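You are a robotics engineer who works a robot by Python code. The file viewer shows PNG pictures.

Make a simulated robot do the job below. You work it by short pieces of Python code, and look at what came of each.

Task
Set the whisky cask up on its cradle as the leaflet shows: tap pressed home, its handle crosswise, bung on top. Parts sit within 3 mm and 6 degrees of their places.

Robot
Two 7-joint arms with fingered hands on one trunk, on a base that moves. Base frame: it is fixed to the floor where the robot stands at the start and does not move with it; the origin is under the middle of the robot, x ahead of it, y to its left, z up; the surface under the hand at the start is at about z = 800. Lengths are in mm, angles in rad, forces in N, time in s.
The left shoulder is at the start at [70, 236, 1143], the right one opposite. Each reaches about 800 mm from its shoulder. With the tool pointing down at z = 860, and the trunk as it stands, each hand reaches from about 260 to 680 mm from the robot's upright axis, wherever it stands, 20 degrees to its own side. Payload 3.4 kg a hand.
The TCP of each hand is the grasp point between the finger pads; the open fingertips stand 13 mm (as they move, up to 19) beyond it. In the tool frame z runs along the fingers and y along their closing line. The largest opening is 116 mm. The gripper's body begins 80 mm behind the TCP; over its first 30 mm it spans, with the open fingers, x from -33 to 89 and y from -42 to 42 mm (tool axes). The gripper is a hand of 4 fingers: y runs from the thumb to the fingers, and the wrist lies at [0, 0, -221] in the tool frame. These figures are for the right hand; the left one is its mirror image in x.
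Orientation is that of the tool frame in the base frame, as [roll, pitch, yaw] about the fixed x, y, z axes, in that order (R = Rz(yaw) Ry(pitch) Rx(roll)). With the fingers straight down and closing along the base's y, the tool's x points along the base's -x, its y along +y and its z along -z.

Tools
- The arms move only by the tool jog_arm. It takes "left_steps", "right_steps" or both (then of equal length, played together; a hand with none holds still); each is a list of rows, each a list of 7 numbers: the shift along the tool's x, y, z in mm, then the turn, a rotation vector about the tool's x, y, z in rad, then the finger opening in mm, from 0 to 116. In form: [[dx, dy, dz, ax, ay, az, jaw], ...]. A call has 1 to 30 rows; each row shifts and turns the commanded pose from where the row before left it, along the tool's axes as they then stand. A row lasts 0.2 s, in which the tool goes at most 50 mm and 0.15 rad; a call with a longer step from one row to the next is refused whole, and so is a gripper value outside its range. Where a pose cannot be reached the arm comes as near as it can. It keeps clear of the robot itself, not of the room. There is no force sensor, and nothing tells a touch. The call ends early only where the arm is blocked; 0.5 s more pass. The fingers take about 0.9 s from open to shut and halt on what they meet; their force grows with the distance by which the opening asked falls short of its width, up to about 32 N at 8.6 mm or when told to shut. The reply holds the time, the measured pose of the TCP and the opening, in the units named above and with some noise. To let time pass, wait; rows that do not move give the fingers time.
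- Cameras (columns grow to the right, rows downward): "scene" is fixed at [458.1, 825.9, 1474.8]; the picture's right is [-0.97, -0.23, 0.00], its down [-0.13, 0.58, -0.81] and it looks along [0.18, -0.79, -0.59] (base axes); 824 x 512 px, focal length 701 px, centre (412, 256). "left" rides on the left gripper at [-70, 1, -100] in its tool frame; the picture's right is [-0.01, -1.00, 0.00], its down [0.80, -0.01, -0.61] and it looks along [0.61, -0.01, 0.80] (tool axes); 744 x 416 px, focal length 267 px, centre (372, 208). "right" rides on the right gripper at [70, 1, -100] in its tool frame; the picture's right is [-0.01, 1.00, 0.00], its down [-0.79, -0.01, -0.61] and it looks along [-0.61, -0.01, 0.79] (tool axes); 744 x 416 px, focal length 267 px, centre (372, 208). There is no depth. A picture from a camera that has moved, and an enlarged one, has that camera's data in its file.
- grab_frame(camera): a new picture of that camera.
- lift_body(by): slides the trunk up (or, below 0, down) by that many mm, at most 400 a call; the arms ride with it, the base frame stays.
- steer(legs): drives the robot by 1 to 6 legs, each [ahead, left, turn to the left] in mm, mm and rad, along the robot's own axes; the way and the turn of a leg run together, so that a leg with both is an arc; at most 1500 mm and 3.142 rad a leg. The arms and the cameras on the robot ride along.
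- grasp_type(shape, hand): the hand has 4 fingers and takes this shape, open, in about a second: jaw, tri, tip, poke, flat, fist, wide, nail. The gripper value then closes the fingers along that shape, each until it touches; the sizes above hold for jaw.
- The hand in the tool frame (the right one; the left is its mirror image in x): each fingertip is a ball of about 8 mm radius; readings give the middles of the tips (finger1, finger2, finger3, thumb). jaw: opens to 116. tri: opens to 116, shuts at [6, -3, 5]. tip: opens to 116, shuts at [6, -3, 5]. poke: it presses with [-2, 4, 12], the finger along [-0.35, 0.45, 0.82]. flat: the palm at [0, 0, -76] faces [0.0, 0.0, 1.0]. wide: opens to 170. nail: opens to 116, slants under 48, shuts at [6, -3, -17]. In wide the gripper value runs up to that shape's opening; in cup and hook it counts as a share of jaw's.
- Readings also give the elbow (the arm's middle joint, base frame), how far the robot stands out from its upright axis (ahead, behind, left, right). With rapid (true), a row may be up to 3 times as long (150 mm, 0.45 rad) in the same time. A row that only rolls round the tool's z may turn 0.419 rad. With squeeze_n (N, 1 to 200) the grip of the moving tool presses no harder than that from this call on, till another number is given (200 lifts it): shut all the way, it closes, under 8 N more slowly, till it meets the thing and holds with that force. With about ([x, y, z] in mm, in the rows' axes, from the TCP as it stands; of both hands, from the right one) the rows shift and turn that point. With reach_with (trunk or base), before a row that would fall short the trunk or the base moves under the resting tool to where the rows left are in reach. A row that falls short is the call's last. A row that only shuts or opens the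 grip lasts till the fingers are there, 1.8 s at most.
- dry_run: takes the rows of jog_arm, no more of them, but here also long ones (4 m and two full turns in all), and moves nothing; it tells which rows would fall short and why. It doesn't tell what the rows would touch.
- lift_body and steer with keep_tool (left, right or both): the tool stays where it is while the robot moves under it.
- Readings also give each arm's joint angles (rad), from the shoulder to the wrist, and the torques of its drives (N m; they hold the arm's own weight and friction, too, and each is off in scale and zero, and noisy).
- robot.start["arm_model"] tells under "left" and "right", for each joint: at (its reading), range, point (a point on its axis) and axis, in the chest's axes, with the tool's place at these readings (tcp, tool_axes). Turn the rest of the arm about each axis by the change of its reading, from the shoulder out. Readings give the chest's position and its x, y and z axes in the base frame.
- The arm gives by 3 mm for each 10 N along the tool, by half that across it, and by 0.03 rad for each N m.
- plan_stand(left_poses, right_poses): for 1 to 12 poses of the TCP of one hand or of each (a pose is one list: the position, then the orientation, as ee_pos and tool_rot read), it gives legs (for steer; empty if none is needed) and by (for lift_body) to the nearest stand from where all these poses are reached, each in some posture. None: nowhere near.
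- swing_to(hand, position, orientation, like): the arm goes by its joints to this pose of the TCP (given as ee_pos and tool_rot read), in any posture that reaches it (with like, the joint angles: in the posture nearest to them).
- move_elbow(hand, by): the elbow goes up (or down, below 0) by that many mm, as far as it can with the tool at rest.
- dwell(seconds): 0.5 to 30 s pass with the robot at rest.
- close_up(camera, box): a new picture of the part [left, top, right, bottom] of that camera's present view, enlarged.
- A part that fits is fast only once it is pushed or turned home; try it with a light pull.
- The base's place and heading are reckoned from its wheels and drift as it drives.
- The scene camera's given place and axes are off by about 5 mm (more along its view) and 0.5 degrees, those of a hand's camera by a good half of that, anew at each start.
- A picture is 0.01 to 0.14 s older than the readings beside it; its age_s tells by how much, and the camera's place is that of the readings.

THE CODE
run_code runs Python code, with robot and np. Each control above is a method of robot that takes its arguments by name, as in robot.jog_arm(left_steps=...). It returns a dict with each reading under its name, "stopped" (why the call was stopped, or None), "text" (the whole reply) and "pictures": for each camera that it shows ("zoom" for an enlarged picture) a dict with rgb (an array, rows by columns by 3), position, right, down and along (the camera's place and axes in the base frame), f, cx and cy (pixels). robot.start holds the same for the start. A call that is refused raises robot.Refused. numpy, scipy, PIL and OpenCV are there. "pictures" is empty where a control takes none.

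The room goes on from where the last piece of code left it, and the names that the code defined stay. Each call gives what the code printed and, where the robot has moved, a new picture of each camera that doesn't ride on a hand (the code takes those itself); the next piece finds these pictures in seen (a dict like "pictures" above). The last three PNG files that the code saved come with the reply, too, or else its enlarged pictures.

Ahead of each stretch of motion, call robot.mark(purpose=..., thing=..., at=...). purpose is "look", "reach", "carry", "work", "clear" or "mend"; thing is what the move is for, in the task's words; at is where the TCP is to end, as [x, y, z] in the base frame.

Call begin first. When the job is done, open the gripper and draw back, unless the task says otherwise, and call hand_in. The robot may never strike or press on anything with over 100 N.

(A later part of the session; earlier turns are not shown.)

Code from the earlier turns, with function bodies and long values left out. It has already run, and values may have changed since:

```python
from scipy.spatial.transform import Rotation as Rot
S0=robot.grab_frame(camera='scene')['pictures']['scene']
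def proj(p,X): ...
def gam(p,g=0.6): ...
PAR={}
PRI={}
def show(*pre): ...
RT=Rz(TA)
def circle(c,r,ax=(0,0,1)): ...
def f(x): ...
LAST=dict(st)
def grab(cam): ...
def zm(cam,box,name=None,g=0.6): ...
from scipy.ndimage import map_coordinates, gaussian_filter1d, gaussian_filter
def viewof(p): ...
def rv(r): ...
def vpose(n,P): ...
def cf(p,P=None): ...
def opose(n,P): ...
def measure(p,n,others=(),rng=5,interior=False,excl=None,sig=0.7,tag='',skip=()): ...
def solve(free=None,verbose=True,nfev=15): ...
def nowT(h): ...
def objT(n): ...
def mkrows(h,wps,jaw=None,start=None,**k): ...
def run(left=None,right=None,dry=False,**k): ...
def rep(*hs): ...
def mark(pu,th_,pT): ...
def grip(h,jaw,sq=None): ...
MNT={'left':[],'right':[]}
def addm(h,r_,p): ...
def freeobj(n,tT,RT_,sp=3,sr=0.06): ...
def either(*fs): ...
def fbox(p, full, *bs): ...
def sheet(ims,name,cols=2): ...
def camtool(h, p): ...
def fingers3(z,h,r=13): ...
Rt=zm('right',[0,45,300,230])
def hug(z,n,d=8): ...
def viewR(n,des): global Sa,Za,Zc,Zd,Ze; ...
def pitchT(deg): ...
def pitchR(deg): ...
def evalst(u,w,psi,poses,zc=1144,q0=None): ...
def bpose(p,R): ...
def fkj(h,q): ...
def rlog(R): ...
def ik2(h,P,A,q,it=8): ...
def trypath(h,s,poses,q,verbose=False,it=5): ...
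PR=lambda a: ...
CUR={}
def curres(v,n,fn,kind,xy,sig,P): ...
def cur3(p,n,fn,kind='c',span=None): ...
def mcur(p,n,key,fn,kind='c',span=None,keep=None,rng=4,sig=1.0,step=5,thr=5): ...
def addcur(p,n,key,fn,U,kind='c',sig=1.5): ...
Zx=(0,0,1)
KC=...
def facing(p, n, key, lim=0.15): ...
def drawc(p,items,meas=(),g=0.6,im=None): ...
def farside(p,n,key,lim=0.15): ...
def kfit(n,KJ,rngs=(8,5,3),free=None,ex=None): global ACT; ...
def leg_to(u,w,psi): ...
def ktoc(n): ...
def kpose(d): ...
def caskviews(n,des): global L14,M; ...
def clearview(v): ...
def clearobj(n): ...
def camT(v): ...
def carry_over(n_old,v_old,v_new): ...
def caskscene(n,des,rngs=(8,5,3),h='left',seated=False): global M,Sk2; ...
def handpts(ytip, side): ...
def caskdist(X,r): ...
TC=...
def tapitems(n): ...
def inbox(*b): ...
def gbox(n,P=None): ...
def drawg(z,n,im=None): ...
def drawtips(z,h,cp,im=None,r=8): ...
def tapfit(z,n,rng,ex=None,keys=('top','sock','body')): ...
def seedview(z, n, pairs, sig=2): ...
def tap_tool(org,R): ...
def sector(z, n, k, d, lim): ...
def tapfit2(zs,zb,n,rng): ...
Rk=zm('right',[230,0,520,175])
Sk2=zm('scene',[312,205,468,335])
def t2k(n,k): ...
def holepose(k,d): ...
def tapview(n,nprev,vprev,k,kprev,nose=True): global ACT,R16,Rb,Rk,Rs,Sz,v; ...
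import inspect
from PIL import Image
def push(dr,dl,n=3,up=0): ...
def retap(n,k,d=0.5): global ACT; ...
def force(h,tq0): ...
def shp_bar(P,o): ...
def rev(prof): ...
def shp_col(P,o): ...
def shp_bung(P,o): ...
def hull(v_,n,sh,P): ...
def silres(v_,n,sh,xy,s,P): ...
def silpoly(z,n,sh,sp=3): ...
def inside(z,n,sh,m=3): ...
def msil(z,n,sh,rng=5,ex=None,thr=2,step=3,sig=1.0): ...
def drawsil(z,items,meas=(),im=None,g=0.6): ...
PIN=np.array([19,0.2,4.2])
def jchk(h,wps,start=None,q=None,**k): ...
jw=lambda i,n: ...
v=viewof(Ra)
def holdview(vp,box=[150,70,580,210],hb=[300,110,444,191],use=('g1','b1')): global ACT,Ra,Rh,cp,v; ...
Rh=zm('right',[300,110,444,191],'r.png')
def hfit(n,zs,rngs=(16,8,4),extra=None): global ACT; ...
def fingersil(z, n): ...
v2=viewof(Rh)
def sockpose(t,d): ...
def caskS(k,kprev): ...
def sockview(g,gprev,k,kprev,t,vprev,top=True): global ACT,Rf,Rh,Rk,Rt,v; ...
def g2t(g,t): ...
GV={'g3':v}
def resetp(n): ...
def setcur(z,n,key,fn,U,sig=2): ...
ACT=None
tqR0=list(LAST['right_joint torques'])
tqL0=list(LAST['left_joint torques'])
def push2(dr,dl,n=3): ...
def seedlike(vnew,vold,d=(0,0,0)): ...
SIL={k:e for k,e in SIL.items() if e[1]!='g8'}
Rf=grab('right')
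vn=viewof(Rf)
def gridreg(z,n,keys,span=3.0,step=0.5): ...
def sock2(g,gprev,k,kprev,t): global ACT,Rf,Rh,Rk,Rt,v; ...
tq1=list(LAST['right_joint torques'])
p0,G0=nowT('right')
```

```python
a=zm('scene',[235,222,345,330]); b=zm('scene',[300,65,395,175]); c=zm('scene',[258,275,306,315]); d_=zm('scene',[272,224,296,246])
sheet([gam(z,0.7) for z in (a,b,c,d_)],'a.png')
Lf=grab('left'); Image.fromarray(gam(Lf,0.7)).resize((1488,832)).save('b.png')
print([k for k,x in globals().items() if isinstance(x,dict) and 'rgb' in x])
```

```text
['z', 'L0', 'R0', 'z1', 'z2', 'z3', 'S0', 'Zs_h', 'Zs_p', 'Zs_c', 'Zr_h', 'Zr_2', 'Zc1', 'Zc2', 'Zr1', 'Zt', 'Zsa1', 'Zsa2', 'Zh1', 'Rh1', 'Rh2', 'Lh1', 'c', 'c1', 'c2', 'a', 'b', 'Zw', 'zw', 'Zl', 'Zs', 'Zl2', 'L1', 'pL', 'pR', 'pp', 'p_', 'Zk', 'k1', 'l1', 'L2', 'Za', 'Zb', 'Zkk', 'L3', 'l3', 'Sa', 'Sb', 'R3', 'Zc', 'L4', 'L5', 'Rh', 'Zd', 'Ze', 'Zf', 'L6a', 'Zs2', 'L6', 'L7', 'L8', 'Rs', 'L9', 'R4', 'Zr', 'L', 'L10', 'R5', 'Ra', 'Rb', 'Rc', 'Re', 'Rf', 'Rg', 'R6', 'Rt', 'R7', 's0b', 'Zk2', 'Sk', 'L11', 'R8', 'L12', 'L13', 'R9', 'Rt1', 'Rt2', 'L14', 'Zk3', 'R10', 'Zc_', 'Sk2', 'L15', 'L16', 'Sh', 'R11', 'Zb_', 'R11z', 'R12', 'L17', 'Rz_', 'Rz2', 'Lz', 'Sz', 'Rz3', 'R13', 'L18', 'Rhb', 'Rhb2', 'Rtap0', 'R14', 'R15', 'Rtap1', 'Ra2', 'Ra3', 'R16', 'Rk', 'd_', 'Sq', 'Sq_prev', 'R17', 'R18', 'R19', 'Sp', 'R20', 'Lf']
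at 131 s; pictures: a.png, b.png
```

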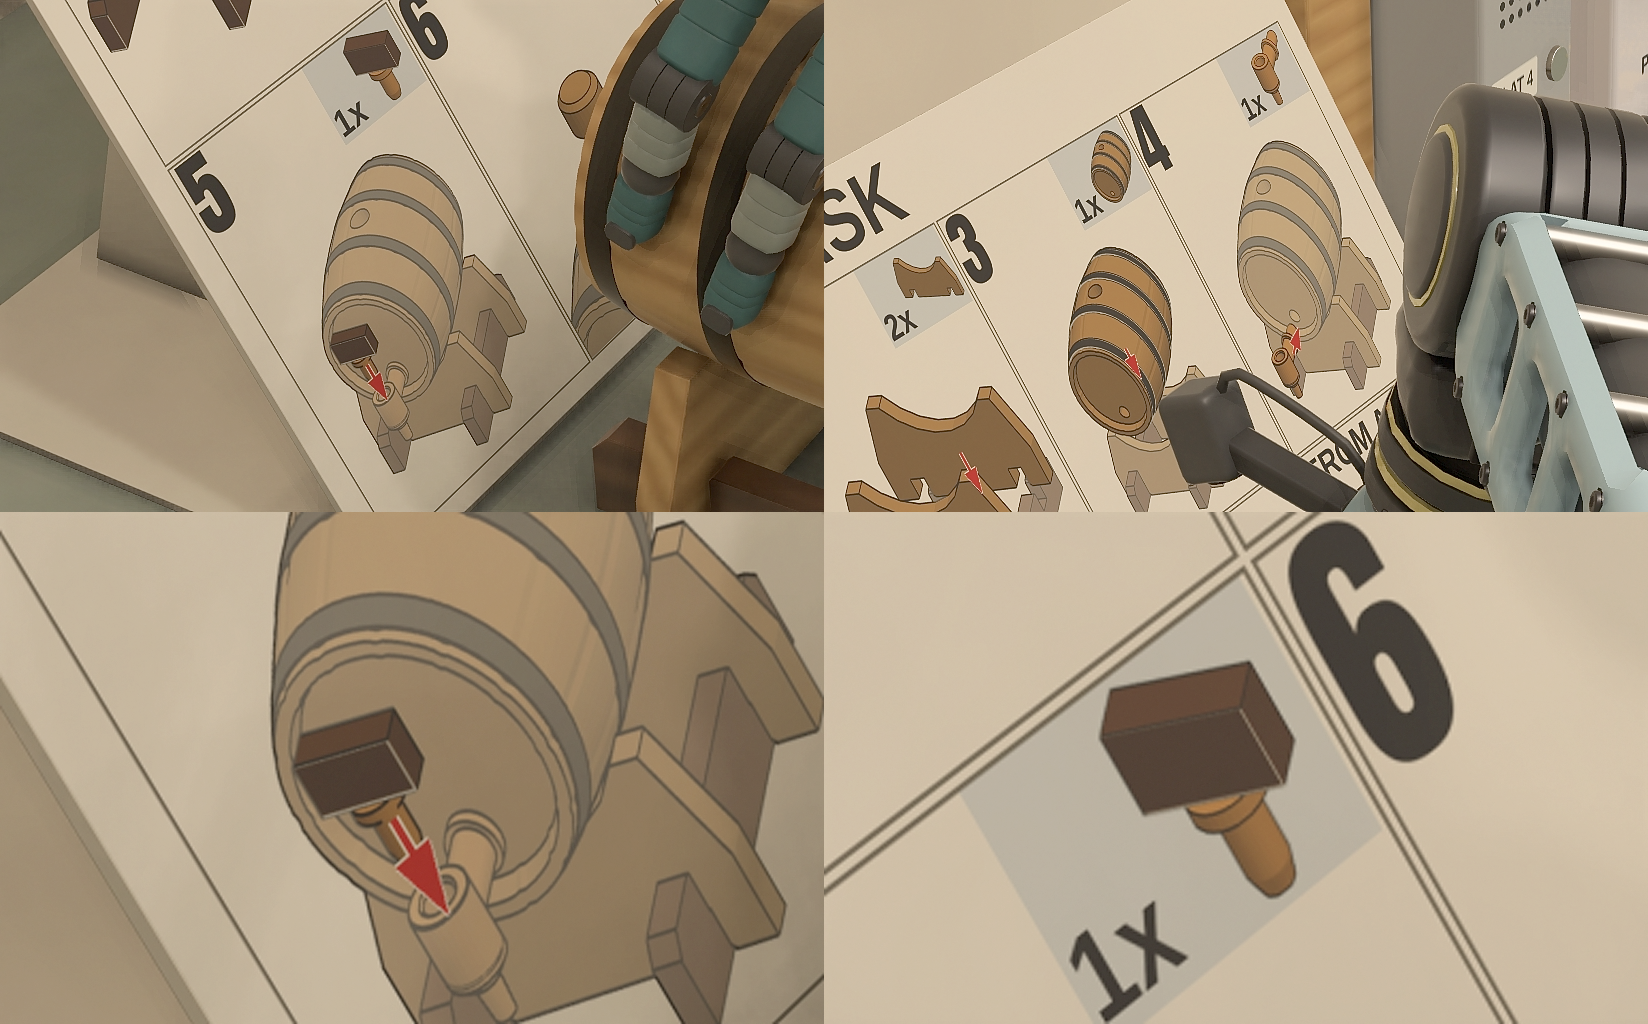

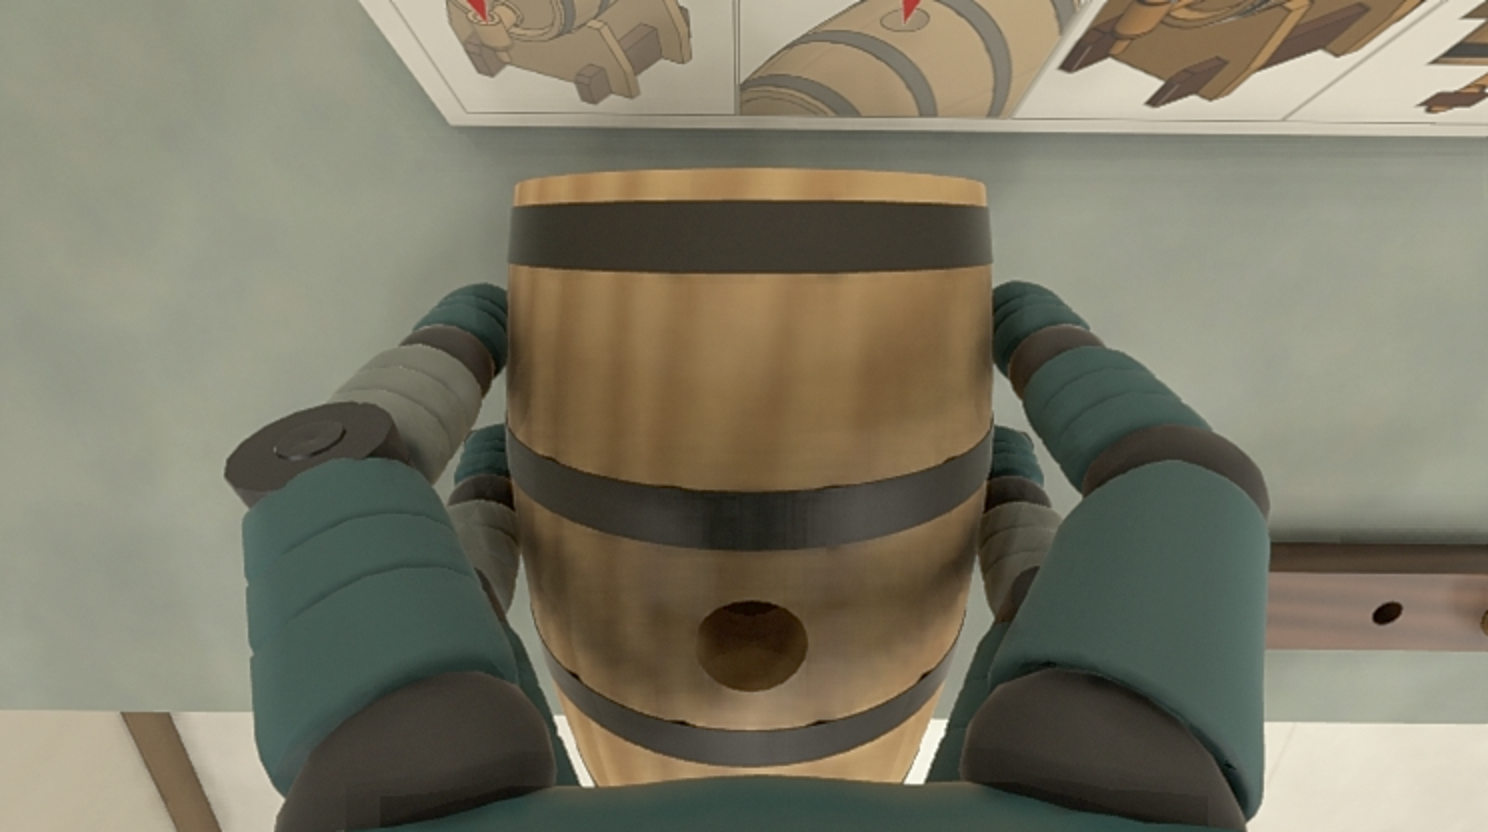

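```python
def camtoolv(h,vn):
    M=np.array(MNT[h]); mt=M[:,:3].mean(0); mR=Rot.from_quat(M[:,3:]).mean().as_matrix(); o,C=vpose(vn,PAR)
    t=np.array([PAR[f'{h}_t{i}'] for i in range(3)]); r=np.array([PAR[f'{h}_r{i}'] for i in range(3)])
    C0=C@rv(r).T; o0=o-C0@t; G=C0@mR.T; return RT.T@(o0-G@mt),RT.T@G
print(GV)
for g,vn in [('g1','v60'),('g2',v2)]+list(GV.items()):
    c_=camtoolv('right',vn); pin=c_[0]+c_[1]@PIN; o,C=camT(vn)
    print(g,vn,'pinch',pin.round(2),'cam',o.round(2),'handle',objT(g)[0].round(2),'below pinch %.2f'%(pin[2]-objT(g)[0][2]))
for t in ('t9','t10','t12','t13','t14','t15','t16'): print(t,sockpose(t,0)[0])
```

```text
{'g3': 'v62', 'g4': 'v63', 'g5': 'v64', 'g6': 'v65', 'g7': 'v66', 'g8': 'v67', 'g9': 'v68', 'g10': 'v69'}
g1 v60 pinch [512.25 -45.8  843.22] cam [512.52 -45.2  954.29] handle [510.77 -45.23 828.01] below pinch 15.21
g2 v61 pinch [513.1  -45.12 843.27] cam [513.37 -44.68 954.34] handle [511.22 -45.35 829.36] below pinch 13.91
g3 v62 pinch [511.48 -46.85 873.06] cam [511.91 -46.58 984.13] handle [510.11 -46.89 858.68] below pinch 14.38
g4 v63 pinch [490.2  260.15 931.9 ] cam [ 492.17  266.96 1042.74] handle [488.68 259.72 917.91] below pinch 13.98
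g5 v64 pinch [511.65 257.85 921.48] cam [ 513.81  262.45 1032.44] handle [510.1  257.96 907.78] below pinch 13.70
g6 v65 pinch [511.7  259.92 908.03] cam [ 513.83  264.53 1018.99] handle [509.62 259.85 894.02] below pinch 14.01
g7 v66 pinch [510.75 258.6  901.95] cam [ 512.23  262.66 1012.94] handle [509.4  258.81 888.33] below pinch 13.62
g8 v67 pinch [511.41 259.23 901.71] cam [ 511.87  263.08 1012.72] handle [509.61 259.29 888.93] below pinch 12.78
g9 v68 pinch [511.58 258.75 903.59] cam [ 513.81  263.31 1014.55] handle [509.4  258.84 889.8 ] below pinch 13.79
g10 v69 pinch [510.79 258.84 905.75] cam [ 513.04  263.34 1016.71] handle [508.82 259.08 894.31] below pinch 11.45
t9 [509.1  258.39 889.47]
t10 [509.25 258.97 888.88]
t12 [509.21 259.11 888.82]
t13 [509.   258.75 888.36]
t14 [509.07 259.11 888.41]
t15 [509.06 258.77 887.97]
t16 [508.88 258.7  888.26]
at 131 s; pictures: none, as the robot has not moved
```

```python
p0,G0=nowT('right')
run(right=mkrows('right',[(p0+[0.7,0,-4.2],G0)],n=2,ease=False)); print(force('right',tqR0)); rep('right')
mark('clear','handle',p0+[0,0,25])
grip('right',48)
sock2('g11','g9','k23','k22','t17')
```

```text
["right joints allow a turn about the tool's z of: [2.967, -2.967]"]
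[ 0.96 -0.46 -2.13  0.01 -0.02  0.04]
right T [492.24 259.1  898.6 ] hdg 1.91 x [0.904, 0.03, 0.427] z [0.428, -0.028, -0.904] grip 28.5 
   q [ 2.13  0.34 -1.87  1.92 -1.56  1.31 -0.04] tq [10.54  2.29  3.57 -4.03 -0.58 -0.01 -0.02] elbow [ 330.  -22. 1162.]
t 132.3 chest z 1029.4
["right joints allow a turn about the tool's z of: [2.967, -2.967]"]
right grip 47.9 [[18.7, 32.6, 4.2], [-19.4, 29.2, 4.3], [-19.2, -29.8, 4.7], [19.5, -31.5, 4.5]]
grid (np.float64(995.823375055308), (np.float64(0.5), np.float64(-0.5), np.float64(0.0)))
cask (array([  0.49,   0.38, 103.37]), array([-0.07, -0.12,  0.27]))
tap (array([-0.24,  0.08,  0.11]), array([ 0.11, -1.34, -0.18]))
handle to socket (in, left, up) (array([0.62, 0.43, 1.24]), array([-0.23,  1.2 , -0.29])) socket [509.09 258.86 887.7 ] handle [509.67 259.3  888.96]
v70_t0=1.39±0.66, v70_r0=0.01±0.08, v70_t1=-0.29±0.52, v70_r1=-0.00±0.08, v70_t2=-0.02±0.55, v70_r2=0.01±0.07, g11_t0=-0.03±0.03, g11_r0=1.65±0.55, g11_t1=0.03±0.09, g11_r1=-0.51±0.14, g11_t2=0.69±0.22, g11_r2=-0.84±0.14
at 134 s; pictures: scene, a.png
```

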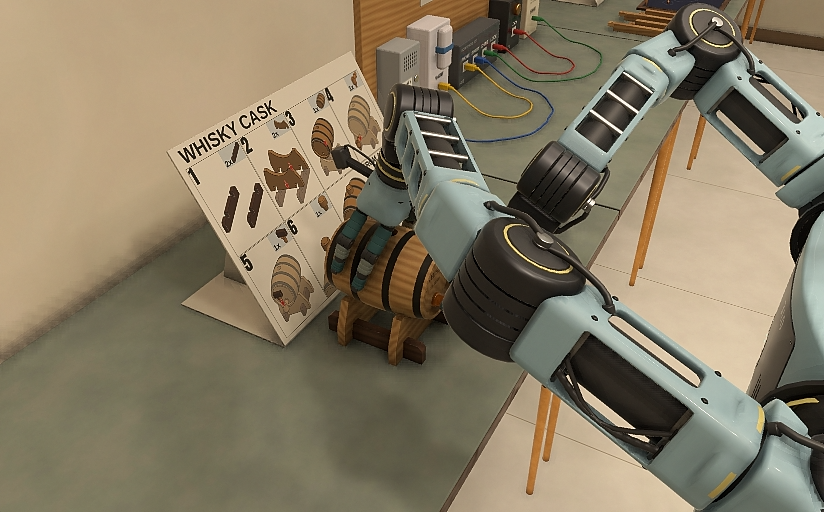

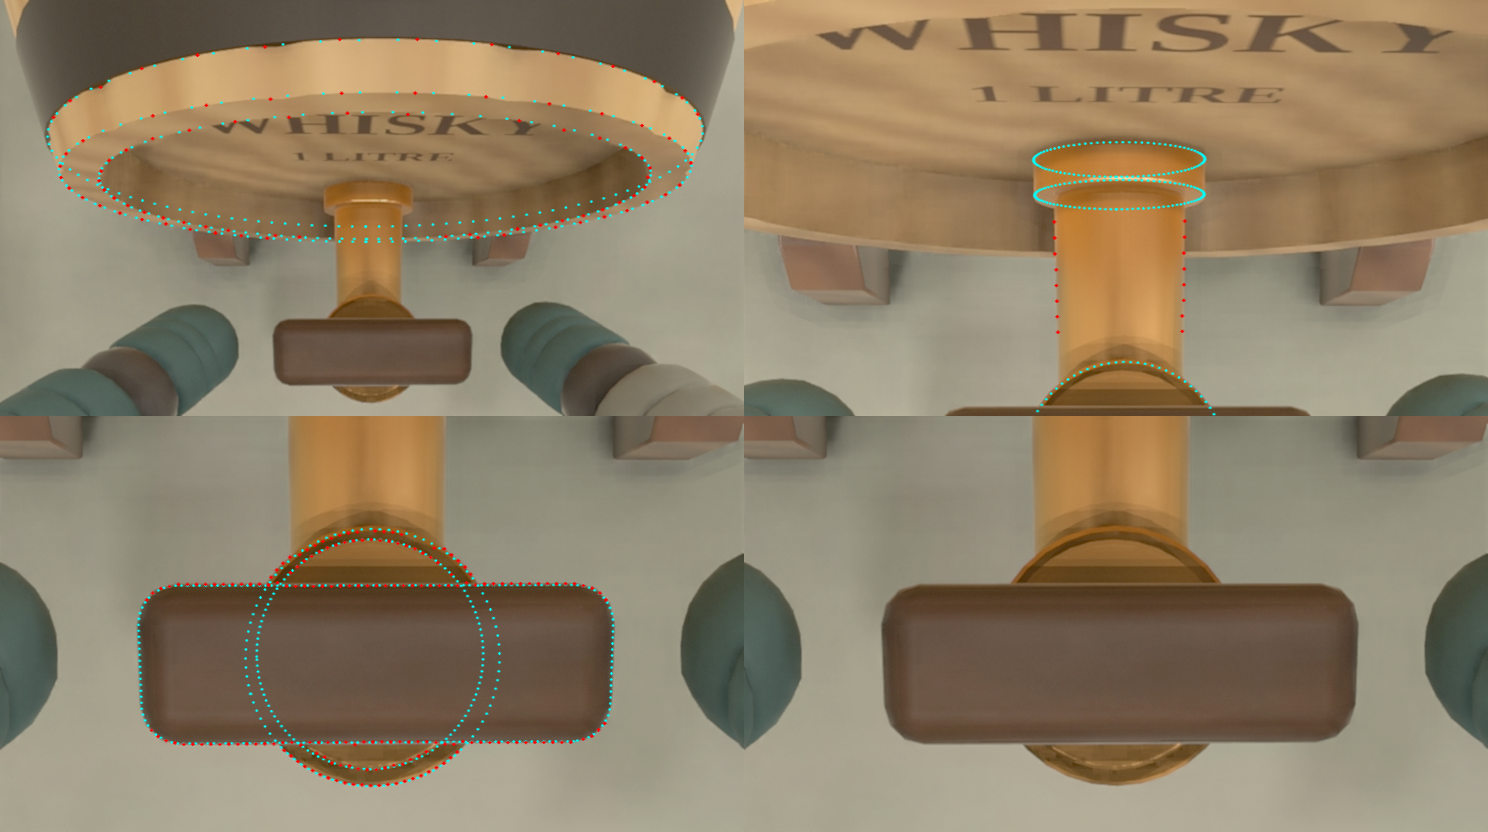

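```python
PIN2=np.array([-19,0.0,4.2]); GH=pitchR(64)
bp=np.array([511.0,-105.1,838.0]); bpose=(bp-GH@PIN2,GH); bpre=(bpose[0]+[0,0,28],GH)
p0,G0=nowT('right'); pl,Gl=nowT('left')
wr=[(p0+[-2,0,28],G0),(p0+[0,-45,34],G0),(np.array([512,40,912.]),GH),bpre]
jchk('right',wr)
def armview(h,q):
    qq=np.array(LAST[h+'_joint angles']); e,R,_,_=fkj(h,qq); p0_,G0_=nowT(h); Rb=G0_@R.T; c=p0_-Rb@e
    e,R,_,P=fkj(h,q); X=np.array([c+Rb@x for x in (P[1],P[3],P[5],e)]); return X.round(),proj(cf(S0),X@RT.T).round()
for rest in ([520,560,960],[560,600,980],[600,560,1000]):
    wl=[(pl+[0,0,45],Gl),(pl+[-5,12,80],Gl),(pl+[-25,110,88],Gl),(np.array(rest,float),Gl)]
    q=jchk('left',wl); print(armview('left',q))
print(armview('left',np.array(LAST['left_joint angles'])))
print(proj(cf(S0),np.array([[509,259,900],[610,260,975],[685,260,905],[535,305,810]])@RT.T))
```

```text
[491. 259. 924.] mg 0.61 er 0.0 [ 2.15  0.35 -1.83  1.9  -1.52  1.36 -0.08] tips [510. 260. 927.] [475. 258. 911.]
[492. 225. 932.] mg 0.54 er 0.0 [ 2.17  0.47 -1.83  1.97 -1.52  1.37 -0.13] tips [511. 225. 936.] [477. 224. 919.]
[495. 182. 931.] mg 0.46 er 0.0 [ 2.17  0.63 -1.85  2.05 -1.55  1.37 -0.2 ] tips [514. 183. 935.] [480. 182. 919.]
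[499. 141. 927.] mg 0.40 er 0.0 [ 2.17  0.78 -1.87  2.11 -1.59  1.37 -0.28] tips [519. 142. 931.] [484. 141. 915.]
[505. 100. 922.] mg 0.37 er 0.0 [ 2.15  0.93 -1.88  2.14 -1.62  1.36 -0.38] tips [524. 101. 925.] [490. 100. 909.]
[510.  60. 915.] mg 0.36 er 0.0 [ 2.12  1.07 -1.88  2.15 -1.66  1.36 -0.5 ] tips [529.  60. 919.] [495.  60. 902.]
[514.  19. 908.] mg 0.37 er 0.0 [ 2.09  1.2  -1.87  2.14 -1.68  1.35 -0.62] tips [533.  19. 912.] [499.  19. 896.]
[518. -21. 900.] mg 0.40 er 0.0 [ 2.05  1.31 -1.86  2.11 -1.7   1.34 -0.76] tips [537. -21. 904.] [503. -21. 887.]
[522. -61. 890.] mg 0.45 er 0.0 [ 2.01  1.39 -1.85  2.06 -1.71  1.31 -0.89] tips [541. -61. 894.] [507. -61. 877.]
[525. -91. 882.] mg 0.50 er 0.0 [ 1.97  1.45 -1.83  2.01 -1.71  1.29 -0.99] tips [544. -91. 886.] [510. -91. 869.]
[ 526. -105.  878.] mg 0.53 er 0.0 [ 1.94  1.47 -1.81  1.99 -1.71  1.28 -1.04] tips [ 546. -105.  882.] [ 511. -105.  865.]
[641. 262. 945.] mg 0.37 er 0.0 [ 1.94 -0.03 -1.78  0.86 -1.4   1.45 -0.68] tips [624. 262. 934.] [660. 263. 946.]
[639. 266. 988.] mg 0.34 er 0.0 [ 2.   -0.06 -1.74  0.77 -1.37  1.53 -0.74] tips [622. 266. 978.] [658. 267. 989.]
[ 632.  290. 1005.] mg 0.44 er 0.0 [ 2.04  0.04 -1.74  0.89 -1.35  1.55 -0.72] tips [615. 290. 994.] [ 651.  290. 1006.]
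[ 624.  334. 1009.] mg 0.47 er 0.0 [ 2.08  0.21 -1.76  1.09 -1.34  1.53 -0.7 ] tips [607. 333. 998.] [ 644.  334. 1010.]
[ 614.  377. 1009.] mg 0.48 er 0.0 [ 2.11  0.37 -1.78  1.25 -1.34  1.52 -0.7 ] tips [598. 377. 999.] [ 634.  378. 1011.]
[ 601.  415. 1007.] mg 0.49 er 0.0 [ 2.14  0.51 -1.8   1.39 -1.34  1.52 -0.71] tips [585. 415. 996.] [ 621.  415. 1008.]
[ 586.  452. 1001.] mg 0.50 er 0.0 [ 2.17  0.66 -1.82  1.52 -1.35  1.51 -0.72] tips [569. 452. 990.] [ 605.  452. 1002.]
[567. 488. 991.] mg 0.50 er 0.0 [ 2.19  0.8  -1.84  1.66 -1.37  1.51 -0.73] tips [551. 488. 981.] [587. 488. 992.]
[546. 523. 978.] mg 0.49 er 0.0 [ 2.2   0.95 -1.85  1.78 -1.4   1.52 -0.75] tips [530. 523. 968.] [566. 523. 979.]
[529. 548. 966.] mg 0.48 er 0.0 [ 2.2   1.07 -1.86  1.88 -1.43  1.53 -0.78] tips [512. 548. 956.] [548. 549. 967.]
[520. 560. 960.] mg 0.47 er 0.0 [ 2.2   1.13 -1.85  1.92 -1.45  1.53 -0.79] tips [503. 560. 949.] [540. 560. 961.]
(array([[ 103.,  515., 1030.],
       [ 223.,  750., 1106.],
       [ 452.,  559., 1171.],
       [ 520.,  560.,  960.]]), array([[824., 522.],
       [563., 699.],
       [366., 250.],
       [312., 411.]]))
[641. 262. 946.] mg 0.37 er 0.0 [ 1.94 -0.03 -1.78  0.86 -1.4   1.45 -0.68] tips [624. 262. 935.] [660. 263. 947.]
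[638. 268. 992.] mg 0.34 er 0.0 [ 2.   -0.06 -1.74  0.77 -1.37  1.54 -0.74] tips [622. 267. 981.] [658. 268. 993.]
[ 631.  294. 1006.] mg 0.46 er 0.0 [ 2.05  0.06 -1.75  0.91 -1.35  1.54 -0.72] tips [614. 294. 995.] [ 650.  295. 1007.]
[ 622.  341. 1009.] mg 0.48 er 0.0 [ 2.08  0.24 -1.76  1.12 -1.34  1.53 -0.7 ] tips [605. 341. 998.] [ 641.  342. 1010.]
[ 612.  387. 1009.] mg 0.48 er 0.0 [ 2.12  0.4  -1.79  1.28 -1.34  1.52 -0.71] tips [596. 387. 999.] [ 632.  387. 1010.]
[ 603.  429. 1008.] mg 0.49 er 0.0 [ 2.14  0.54 -1.81  1.4  -1.34  1.52 -0.73] tips [586. 429. 997.] [ 622.  429. 1009.]
[ 593.  471. 1005.] mg 0.49 er 0.0 [ 2.17  0.68 -1.83  1.49 -1.35  1.52 -0.78] tips [576. 471. 994.] [ 613.  471. 1006.]
[583. 513. 999.] mg 0.48 er 0.0 [ 2.18  0.81 -1.84  1.57 -1.37  1.52 -0.83] tips [566. 512. 988.] [ 602.  513. 1000.]
[572. 554. 991.] mg 0.47 er 0.0 [ 2.19  0.94 -1.86  1.63 -1.4   1.53 -0.89] tips [556. 554. 981.] [592. 555. 992.]
[564. 585. 984.] mg 0.47 er 0.0 [ 2.19  1.03 -1.86  1.66 -1.42  1.54 -0.95] tips [547. 585. 973.] [584. 586. 985.]
[560. 600. 980.] mg 0.46 er 0.0 [ 2.19  1.08 -1.85  1.67 -1.44  1.54 -0.98] tips [543. 600. 969.] [580. 600. 981.]
(array([[ 103.,  515., 1030.],
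       [ 234.,  742., 1113.],
       [ 492.,  599., 1191.],
       [ 560.,  600.,  980.]]), array([[824., 522.],
       [549., 665.],
       [287., 239.],
       [249., 409.]]))
[641. 262. 945.] mg 0.37 er 0.0 [ 1.94 -0.03 -1.78  0.86 -1.4   1.45 -0.68] tips [624. 262. 935.] [660. 263. 947.]
[638. 267. 991.] mg 0.34 er 0.0 [ 2.   -0.06 -1.74  0.77 -1.37  1.53 -0.74] tips [622. 267. 980.] [658. 268. 992.]
[ 630.  293. 1005.] mg 0.46 er 0.0 [ 2.04  0.06 -1.74  0.91 -1.35  1.54 -0.71] tips [614. 293. 995.] [ 650.  293. 1006.]
[ 621.  339. 1009.] mg 0.47 er 0.0 [ 2.08  0.24 -1.76  1.12 -1.34  1.53 -0.69] tips [604. 339. 998.] [ 640.  339. 1010.]
[ 614.  385. 1009.] mg 0.48 er 0.0 [ 2.11  0.39 -1.78  1.26 -1.34  1.52 -0.71] tips [598. 385. 999.] [ 634.  385. 1011.]
[ 609.  427. 1009.] mg 0.49 er 0.0 [ 2.14  0.52 -1.81  1.36 -1.34  1.52 -0.75] tips [592. 427. 998.] [ 629.  427. 1010.]
[ 605.  470. 1008.] mg 0.49 er 0.0 [ 2.16  0.64 -1.83  1.42 -1.35  1.52 -0.81] tips [588. 470. 997.] [ 624.  470. 1009.]
[ 602.  513. 1005.] mg 0.48 er 0.0 [ 2.17  0.75 -1.84  1.46 -1.36  1.52 -0.88] tips [585. 512. 994.] [ 621.  513. 1006.]
[ 600.  545. 1002.] mg 0.48 er 0.0 [ 2.17  0.83 -1.85  1.47 -1.38  1.53 -0.94] tips [584. 545. 991.] [ 620.  545. 1003.]
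[ 600.  560. 1000.] mg 0.48 er 0.0 [ 2.17  0.86 -1.85  1.46 -1.39  1.53 -0.98] tips [583. 560. 989.] [ 620.  560. 1001.]
(array([[ 103.,  515., 1030.],
       [ 274.,  702., 1136.],
       [ 532.,  559., 1211.],
       [ 600.,  560., 1000.]]), array([[824., 522.],
       [509., 537.],
       [274., 177.],
       [241., 352.]]))
(array([[ 103.,  515., 1030.],
       [ 363.,  481., 1114.],
       [ 573.,  261., 1132.],
       [ 641.,  262.,  922.]]), array([[824., 522.],
       [511., 291.],
       [417., 118.],
       [371., 252.]]))
[[458.58 293.15]
 [390.76 224.3 ]
 [345.17 251.98]
 [423.23 358.14]]
at 134 s; pictures: none, as the robot has not moved
```

```python
import io,contextlib
for rest in ([500,660,930],[480,640,900],[540,680,920],[470,600,890]):
    wl=[(pl+[0,0,45],Gl),(pl+[-5,12,80],Gl),(pl+[-28,110,86],Gl),(np.array(rest,float),Gl)]
    with contextlib.redirect_stdout(io.StringIO()): q=jchk('left',wl)
    print(rest,q.round(2),armview('left',q)[1].tolist())
```

```text
[500, 660, 930] [ 2.13  1.43 -1.83  1.93 -1.55  1.55 -1.05] [[824.0, 522.0], [652.0, 883.0], [311.0, 372.0], [265.0, 520.0]]
[480, 640, 900] [ 2.08  1.49 -1.83  2.08 -1.59  1.51 -0.96] [[824.0, 522.0], [674.0, 919.0], [356.0, 396.0], [301.0, 533.0]]
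[540, 680, 920] [ 2.08  1.33 -1.84  1.74 -1.55  1.48 -1.15] [[824.0, 522.0], [607.0, 824.0], [246.0, 381.0], [216.0, 525.0]]
[470, 600, 890] [ 2.07  1.44 -1.85  2.18 -1.61  1.48 -0.82] [[824.0, 522.0], [653.0, 892.0], [397.0, 375.0], [336.0, 510.0]]
at 134 s; pictures: none, as the robot has not moved
```

```python
wl=[(pl+[0,0,45],Gl),(pl+[-5,12,80],Gl),(pl+[-28,110,86],Gl),(np.array([520,685,925.]),Gl)]
rl=[[0,0,0,0,0,0,142]]*4+mkrows('left',wl,jaw=142)
rr=mkrows('right',wr,jaw=48,n=13)
rr=rr+[[0,0,0,0,0,0,48]]*(len(rl)-len(rr))
r=run(left=rl,right=rr,dry=True)
if 'every row is in reach' in r['text'] and 'short' not in r['text']:
    mark('reach','bung',bpose[0]); run(left=rl,right=rr); rep(); print(LAST['right_fingertips'])
    R21=grab('right'); addm('right',LAST,R21); Image.fromarray(gam(R21,0.7)).resize((1488,832)).save('r.png')
    Sq=zm('scene',[420,270,490,322],'q.png')
```

```text
18 rows: every row is in reach
left fingertips at the last pose, as now bent (base frame): [[718.0, 573.0, 923.0], [686.0, 589.0, 910.0], [655.0, 469.0, 910.0], [692.0, 467.0, 923.0]]
right fingertips at the last pose, as now bent (base frame): [[494.0, -273.0, 881.0], [461.0, -262.0, 865.0], [477.0, -204.0, 864.0], [510.0, -211.0, 882.0]]
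["left joints allow a turn about the tool's z of: [1.745, -4.014]", "right joints allow a turn about the tool's z of: [4.014, -1.92]"]
left T [521.21 685.84 922.1 ] hdg -179.32 x [-0.951, -0.011, -0.309] z [0.309, 0.006, -0.951] grip 141.6 
   q [ 2.1   1.4  -1.84  1.81 -1.55  1.51 -1.15] tq [ 6.81 -3.87  7.02 -0.24 -0.19 -0.05  0.05] elbow [ 166.  778. 1063.]
right T [ 526.59 -104.42  876.2 ] hdg -0.26 x [0.897, -0.004, 0.442] z [0.442, 0.002, -0.897] grip 48.0 
   q [ 2.16  1.47 -2.05  1.99 -1.7   1.25 -1.03] tq [ 7.93 -6.73  5.11 -0.67 -0.39 -0.38  0.03] elbow [ 148. -230. 1053.]
t 137.7 chest z 1030.5
[[19.1, 32.5, 5.1], [-18.4, 32.6, 5.3], [-18.7, -30.8, 5.0], [19.5, -31.5, 4.5]]
at 138 s; pictures: scene, r.png, q.png
```

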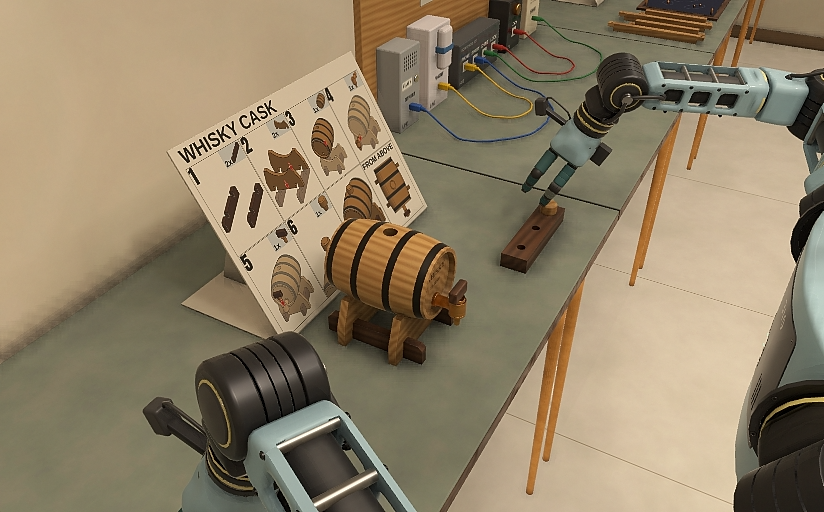

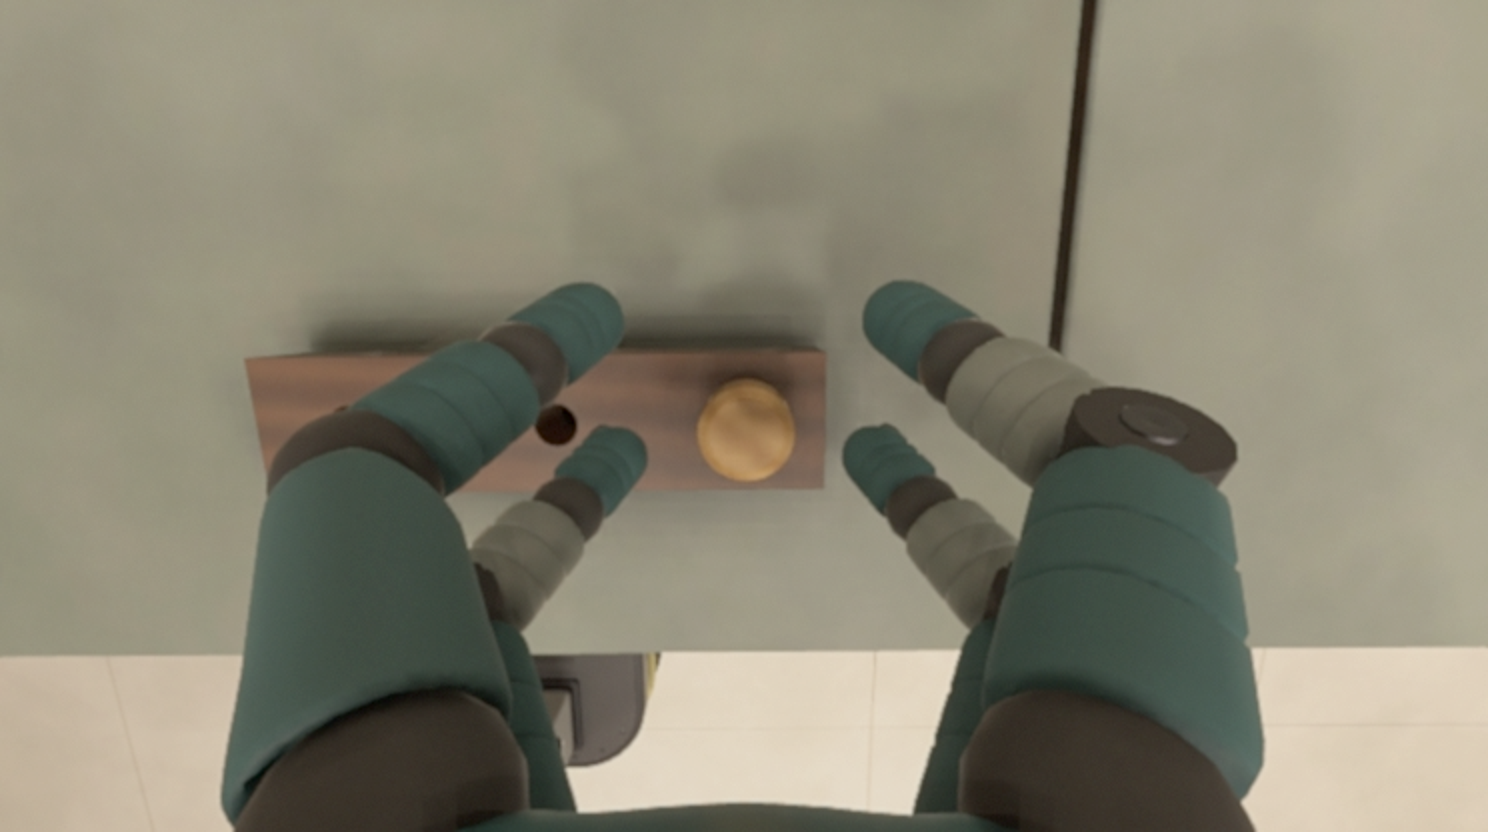

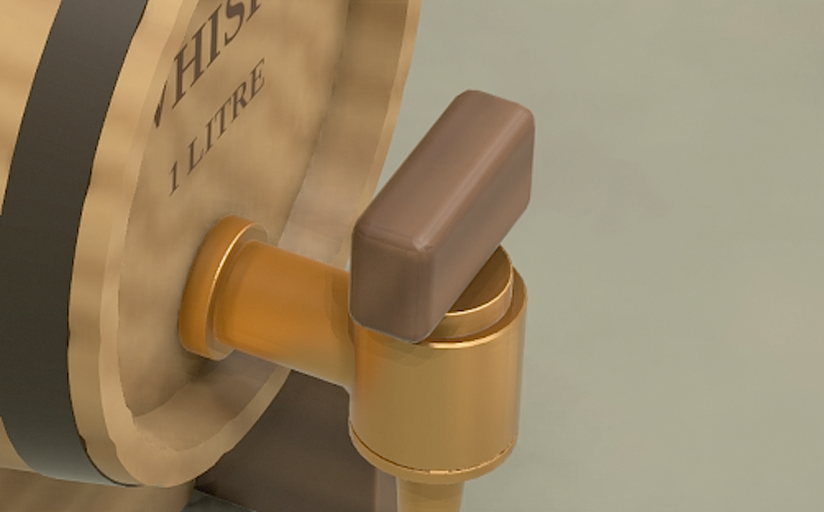

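```python
def caskF(k,kprev,bung=True,ex=None):
    global Sk2,Sbh
    freeobj(k,*objT(kprev),sp=1.5,sr=0.02); Sk2=zm('scene',[312,205,488,335]); Sbh=zm('scene',[368,217,412,246])
    lm=fbox(Sk2,S0,(428,276,470,330)); lm=either(lm,ex(Sk2)) if ex else lm
    KJ=[(Sk2,q,'near',lm) for q in ('h1','h2','h3','h4','g4','g3','g2','g1')]+[(Sk2,'ri',None,lm)]+([(Sbh,'bung',None)] if bung else [])
    M=kfit(k,KJ,rngs=(8,4,3),free=(k+'_',)); print('cask',ktoc(k)); return M
print(KC['bung'](PAR))
M=caskF('k24','k23')
Ra=zm('right',[110,160,450,260]); Rh=zm('right',[312,180,436,250]); v=viewof(Ra)
for i in range(3): PRI[f'{v}_t{i}']=(0,3)
fm=fingers3(Ra,'right',12)
for rng in (10,6,4):
    u1=measure(Ra,'ho',rng=rng,excl=either(fm,inside(Ra,'b1',shp_bung,8)))
    mb=msil(Rh,'b1',shp_bung,rng*2)
    ACT=['b1']; solve(free=(v+'_',),verbose=False); ACT=None
show(v+'_'); cp=camtool('right',Ra); print('pinch',cp[0]+cp[1]@PIN2,'bung',objT('b1')[0])
sheet([drawtips(Ra,'right',cp,im=drawsil(Ra,[('b1',shp_bung)],[np.array(u1)])),drawsil(Rh,[('b1',shp_bung)],[mb]),drawc(Sk2,[],M[id(Sk2)]),drawc(Sbh,[('k24',KC['bung'])],M[id(Sbh)])],'a.png')
```

```text
((56.6, 0, 0), (1, 0, 0), np.float64(9.376192253153022))
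cask (array([  0.42,   0.72, 103.83]), array([ 0.22, -0.23,  0.3 ]))
v71_t0=0.99±0.22, v71_r0=0.02±0.08, v71_t1=0.34±0.23, v71_r1=-0.01±0.08, v71_t2=0.05±0.29, v71_r2=0.04±0.05
pinch [ 510.88 -105.03  864.44] bung [ 510.98 -105.12  828.01]
at 138 s; pictures: a.png
```

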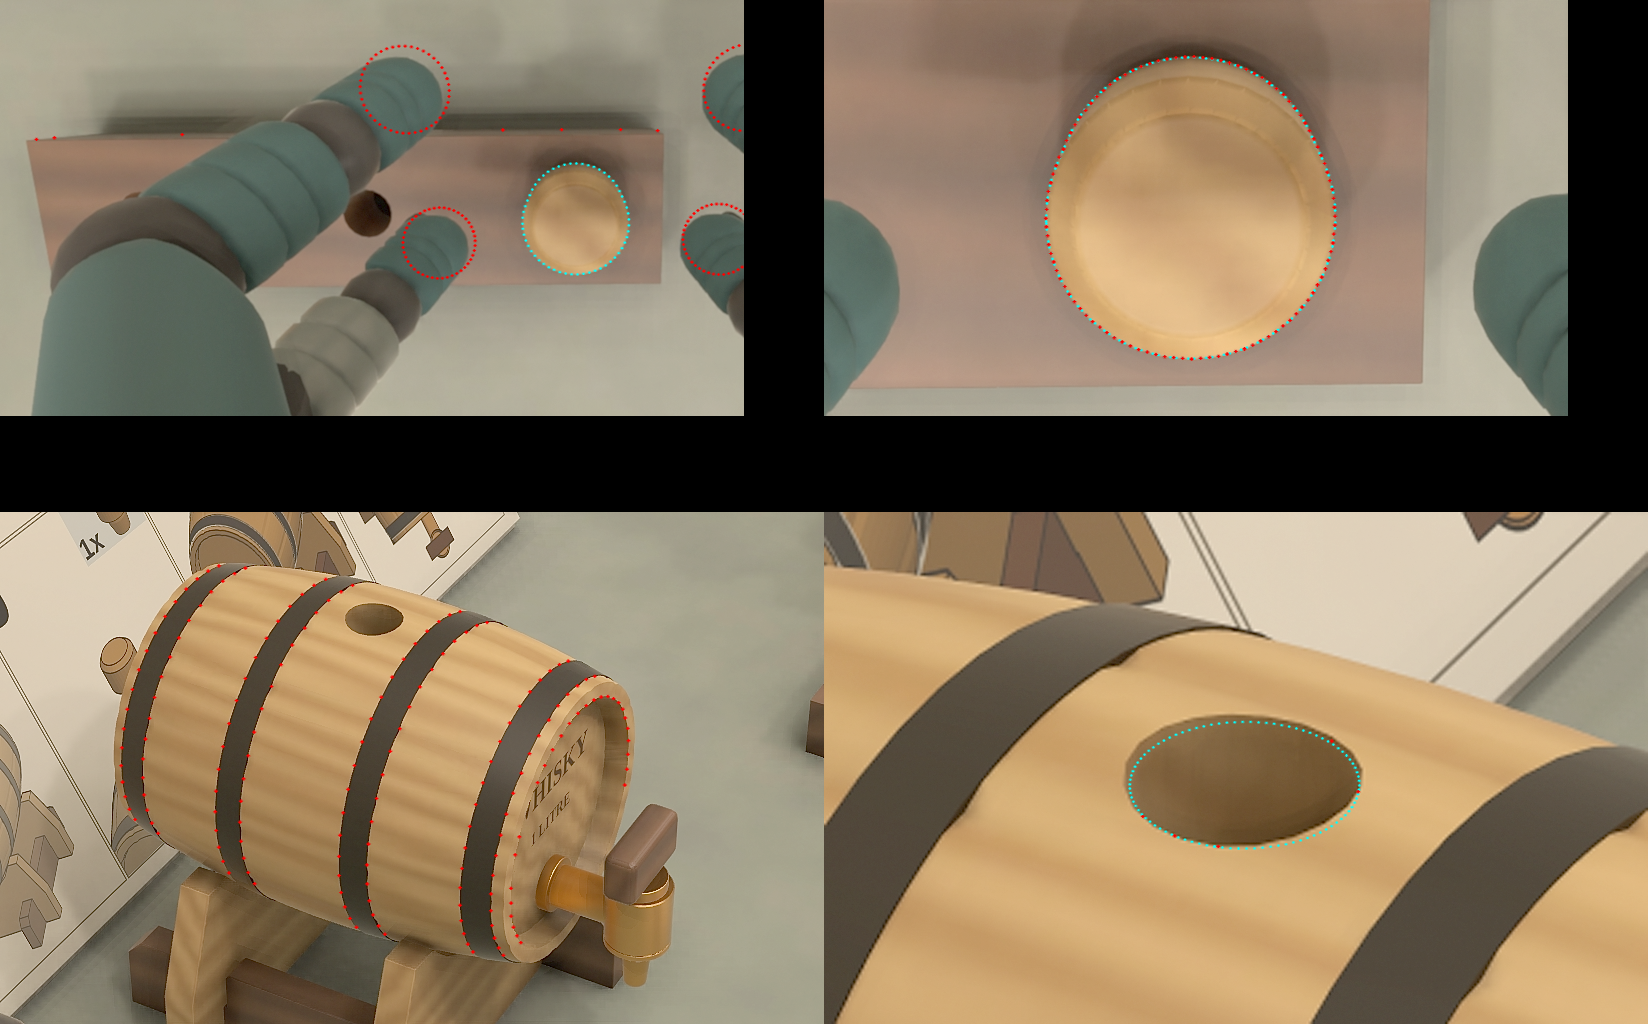

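```python
d=np.array([511.6,-105.1,838.6])-(cp[0]+cp[1]@PIN2); p0,G0=nowT('right')
run(right=mkrows('right',[(p0+d,G0)],n=4,jaw=42)); rep('right'); print(LAST['right_fingertips'])
R22=grab('right'); addm('right',LAST,R22); vp=v
Ra=zm('right',[110,160,450,270]); Rh=zm('right',[305,190,443,267]); v=viewof(Ra)
for i in range(3): PRI[f'{v}_t{i}']=(0,3); PAR[f'{v}_t{i}']=PAR[f'{vp}_t{i}']
fm=fingers3(Ra,'right',12)
for rng in (10,6,4):
    u1=measure(Ra,'ho',rng=rng,excl=either(fm,inside(Ra,'b1',shp_bung,8)))
    mb=msil(Rh,'b1',shp_bung,rng*2)
    ACT=['b1']; solve(free=(v+'_',),verbose=False); ACT=None
show(v+'_'); cp=camtool('right',Ra); print('pinch',cp[0]+cp[1]@PIN2,'bung',objT('b1')[0])
im=drawtips(Rh,'right',cp,im=drawsil(Rh,[('b1',shp_bung)],[mb])); im=drawc(Rh,[('b1',lambda P:((0,0,10),Zx,14)),('b1',lambda P:((0,0,10),Zx,0.3))],im=im)
sheet([im,gam(zm('scene',[505,170,601,230]),.6)],'a.png')
```

```text
["right joints allow a turn about the tool's z of: [4.014, -1.92]"]
right T [ 527.29 -103.92  851.7 ] hdg -0.26 x [0.897, -0.004, 0.442] z [0.442, 0.002, -0.897] grip 42.2 
   q [ 2.11  1.47 -2.07  2.   -1.74  1.19 -1.01] tq [ 6.97 -5.88  4.88 -0.7  -0.45 -0.46  0.07] elbow [ 149. -225. 1048.]
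t 139.0 chest z 1030.5
[[18.8, 29.4, 3.4], [-18.2, 28.5, 4.1], [-19.5, -28.3, 4.0], [19.3, -28.5, 3.6]]
v72_t0=0.37±0.18, v72_r0=0.03±0.08, v72_t1=0.06±0.20, v72_r1=-0.02±0.08, v72_t2=0.40±0.23, v72_r2=0.07±0.05
pinch [ 511.12 -104.24  839.54] bung [ 510.98 -105.12  828.01]
at 139 s; pictures: scene, a.png
```

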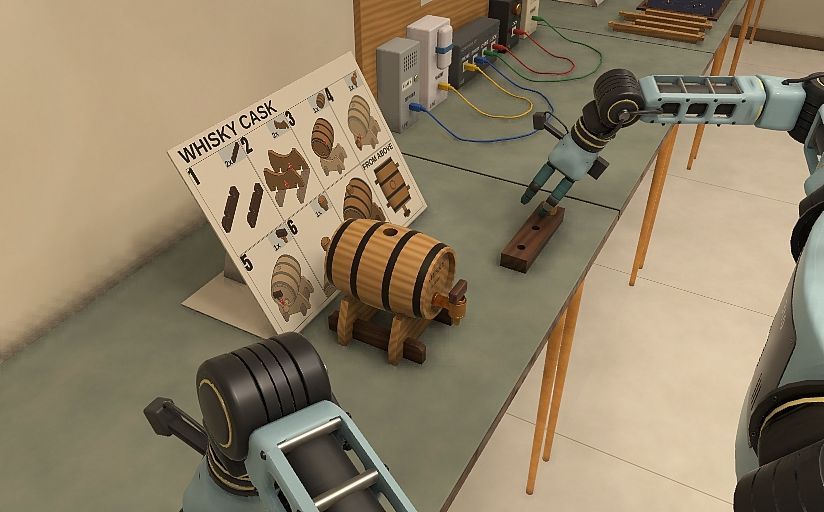

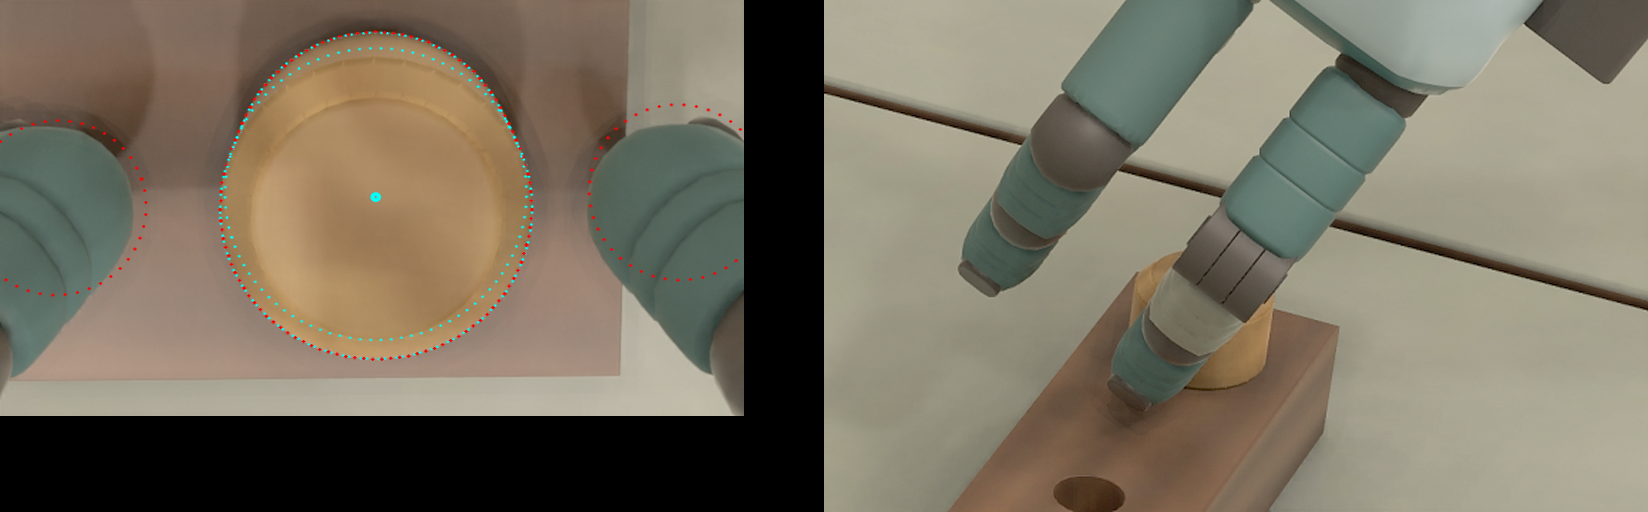

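```python
p0,G0=nowT('right')
run(right=mkrows('right',[(p0+[0.9,-0.6,-1.3],G0)],n=1,jaw=38,ease=False)+[[0,0,0,0,0,0,12]],squeeze_n=30)
ft=LAST['right_fingertips']; print(LAST['right_grip_width'],ft)
if ft[1][1]-ft[2][1]>41.5: grip('right',8)
Rh=zm('right',[305,190,443,267]); sheet([gam(Rh,.6),gam(zm('scene',[505,170,601,230]),.6)],'a.png'); rep('right')
```

```text
["right joints allow a turn about the tool's z of: [4.014, -1.92]"]
21.2 [[19.3, 2.5, -3.4], [-18.7, 18.9, 4.0], [-19.2, -17.3, 3.9], [18.9, -8.4, -1.4]]
right T [ 527.43 -104.82  850.6 ] hdg -0.26 x [0.897, -0.004, 0.442] z [0.442, 0.002, -0.897] grip 21.2 
   q [ 2.1   1.47 -2.07  2.   -1.75  1.18 -1.01] tq [ 7.58 -5.91  4.93 -0.9  -0.33 -0.42  0.03] elbow [ 149. -225. 1048.]
t 144.2 chest z 1030.5
at 144 s; pictures: scene, a.png
```

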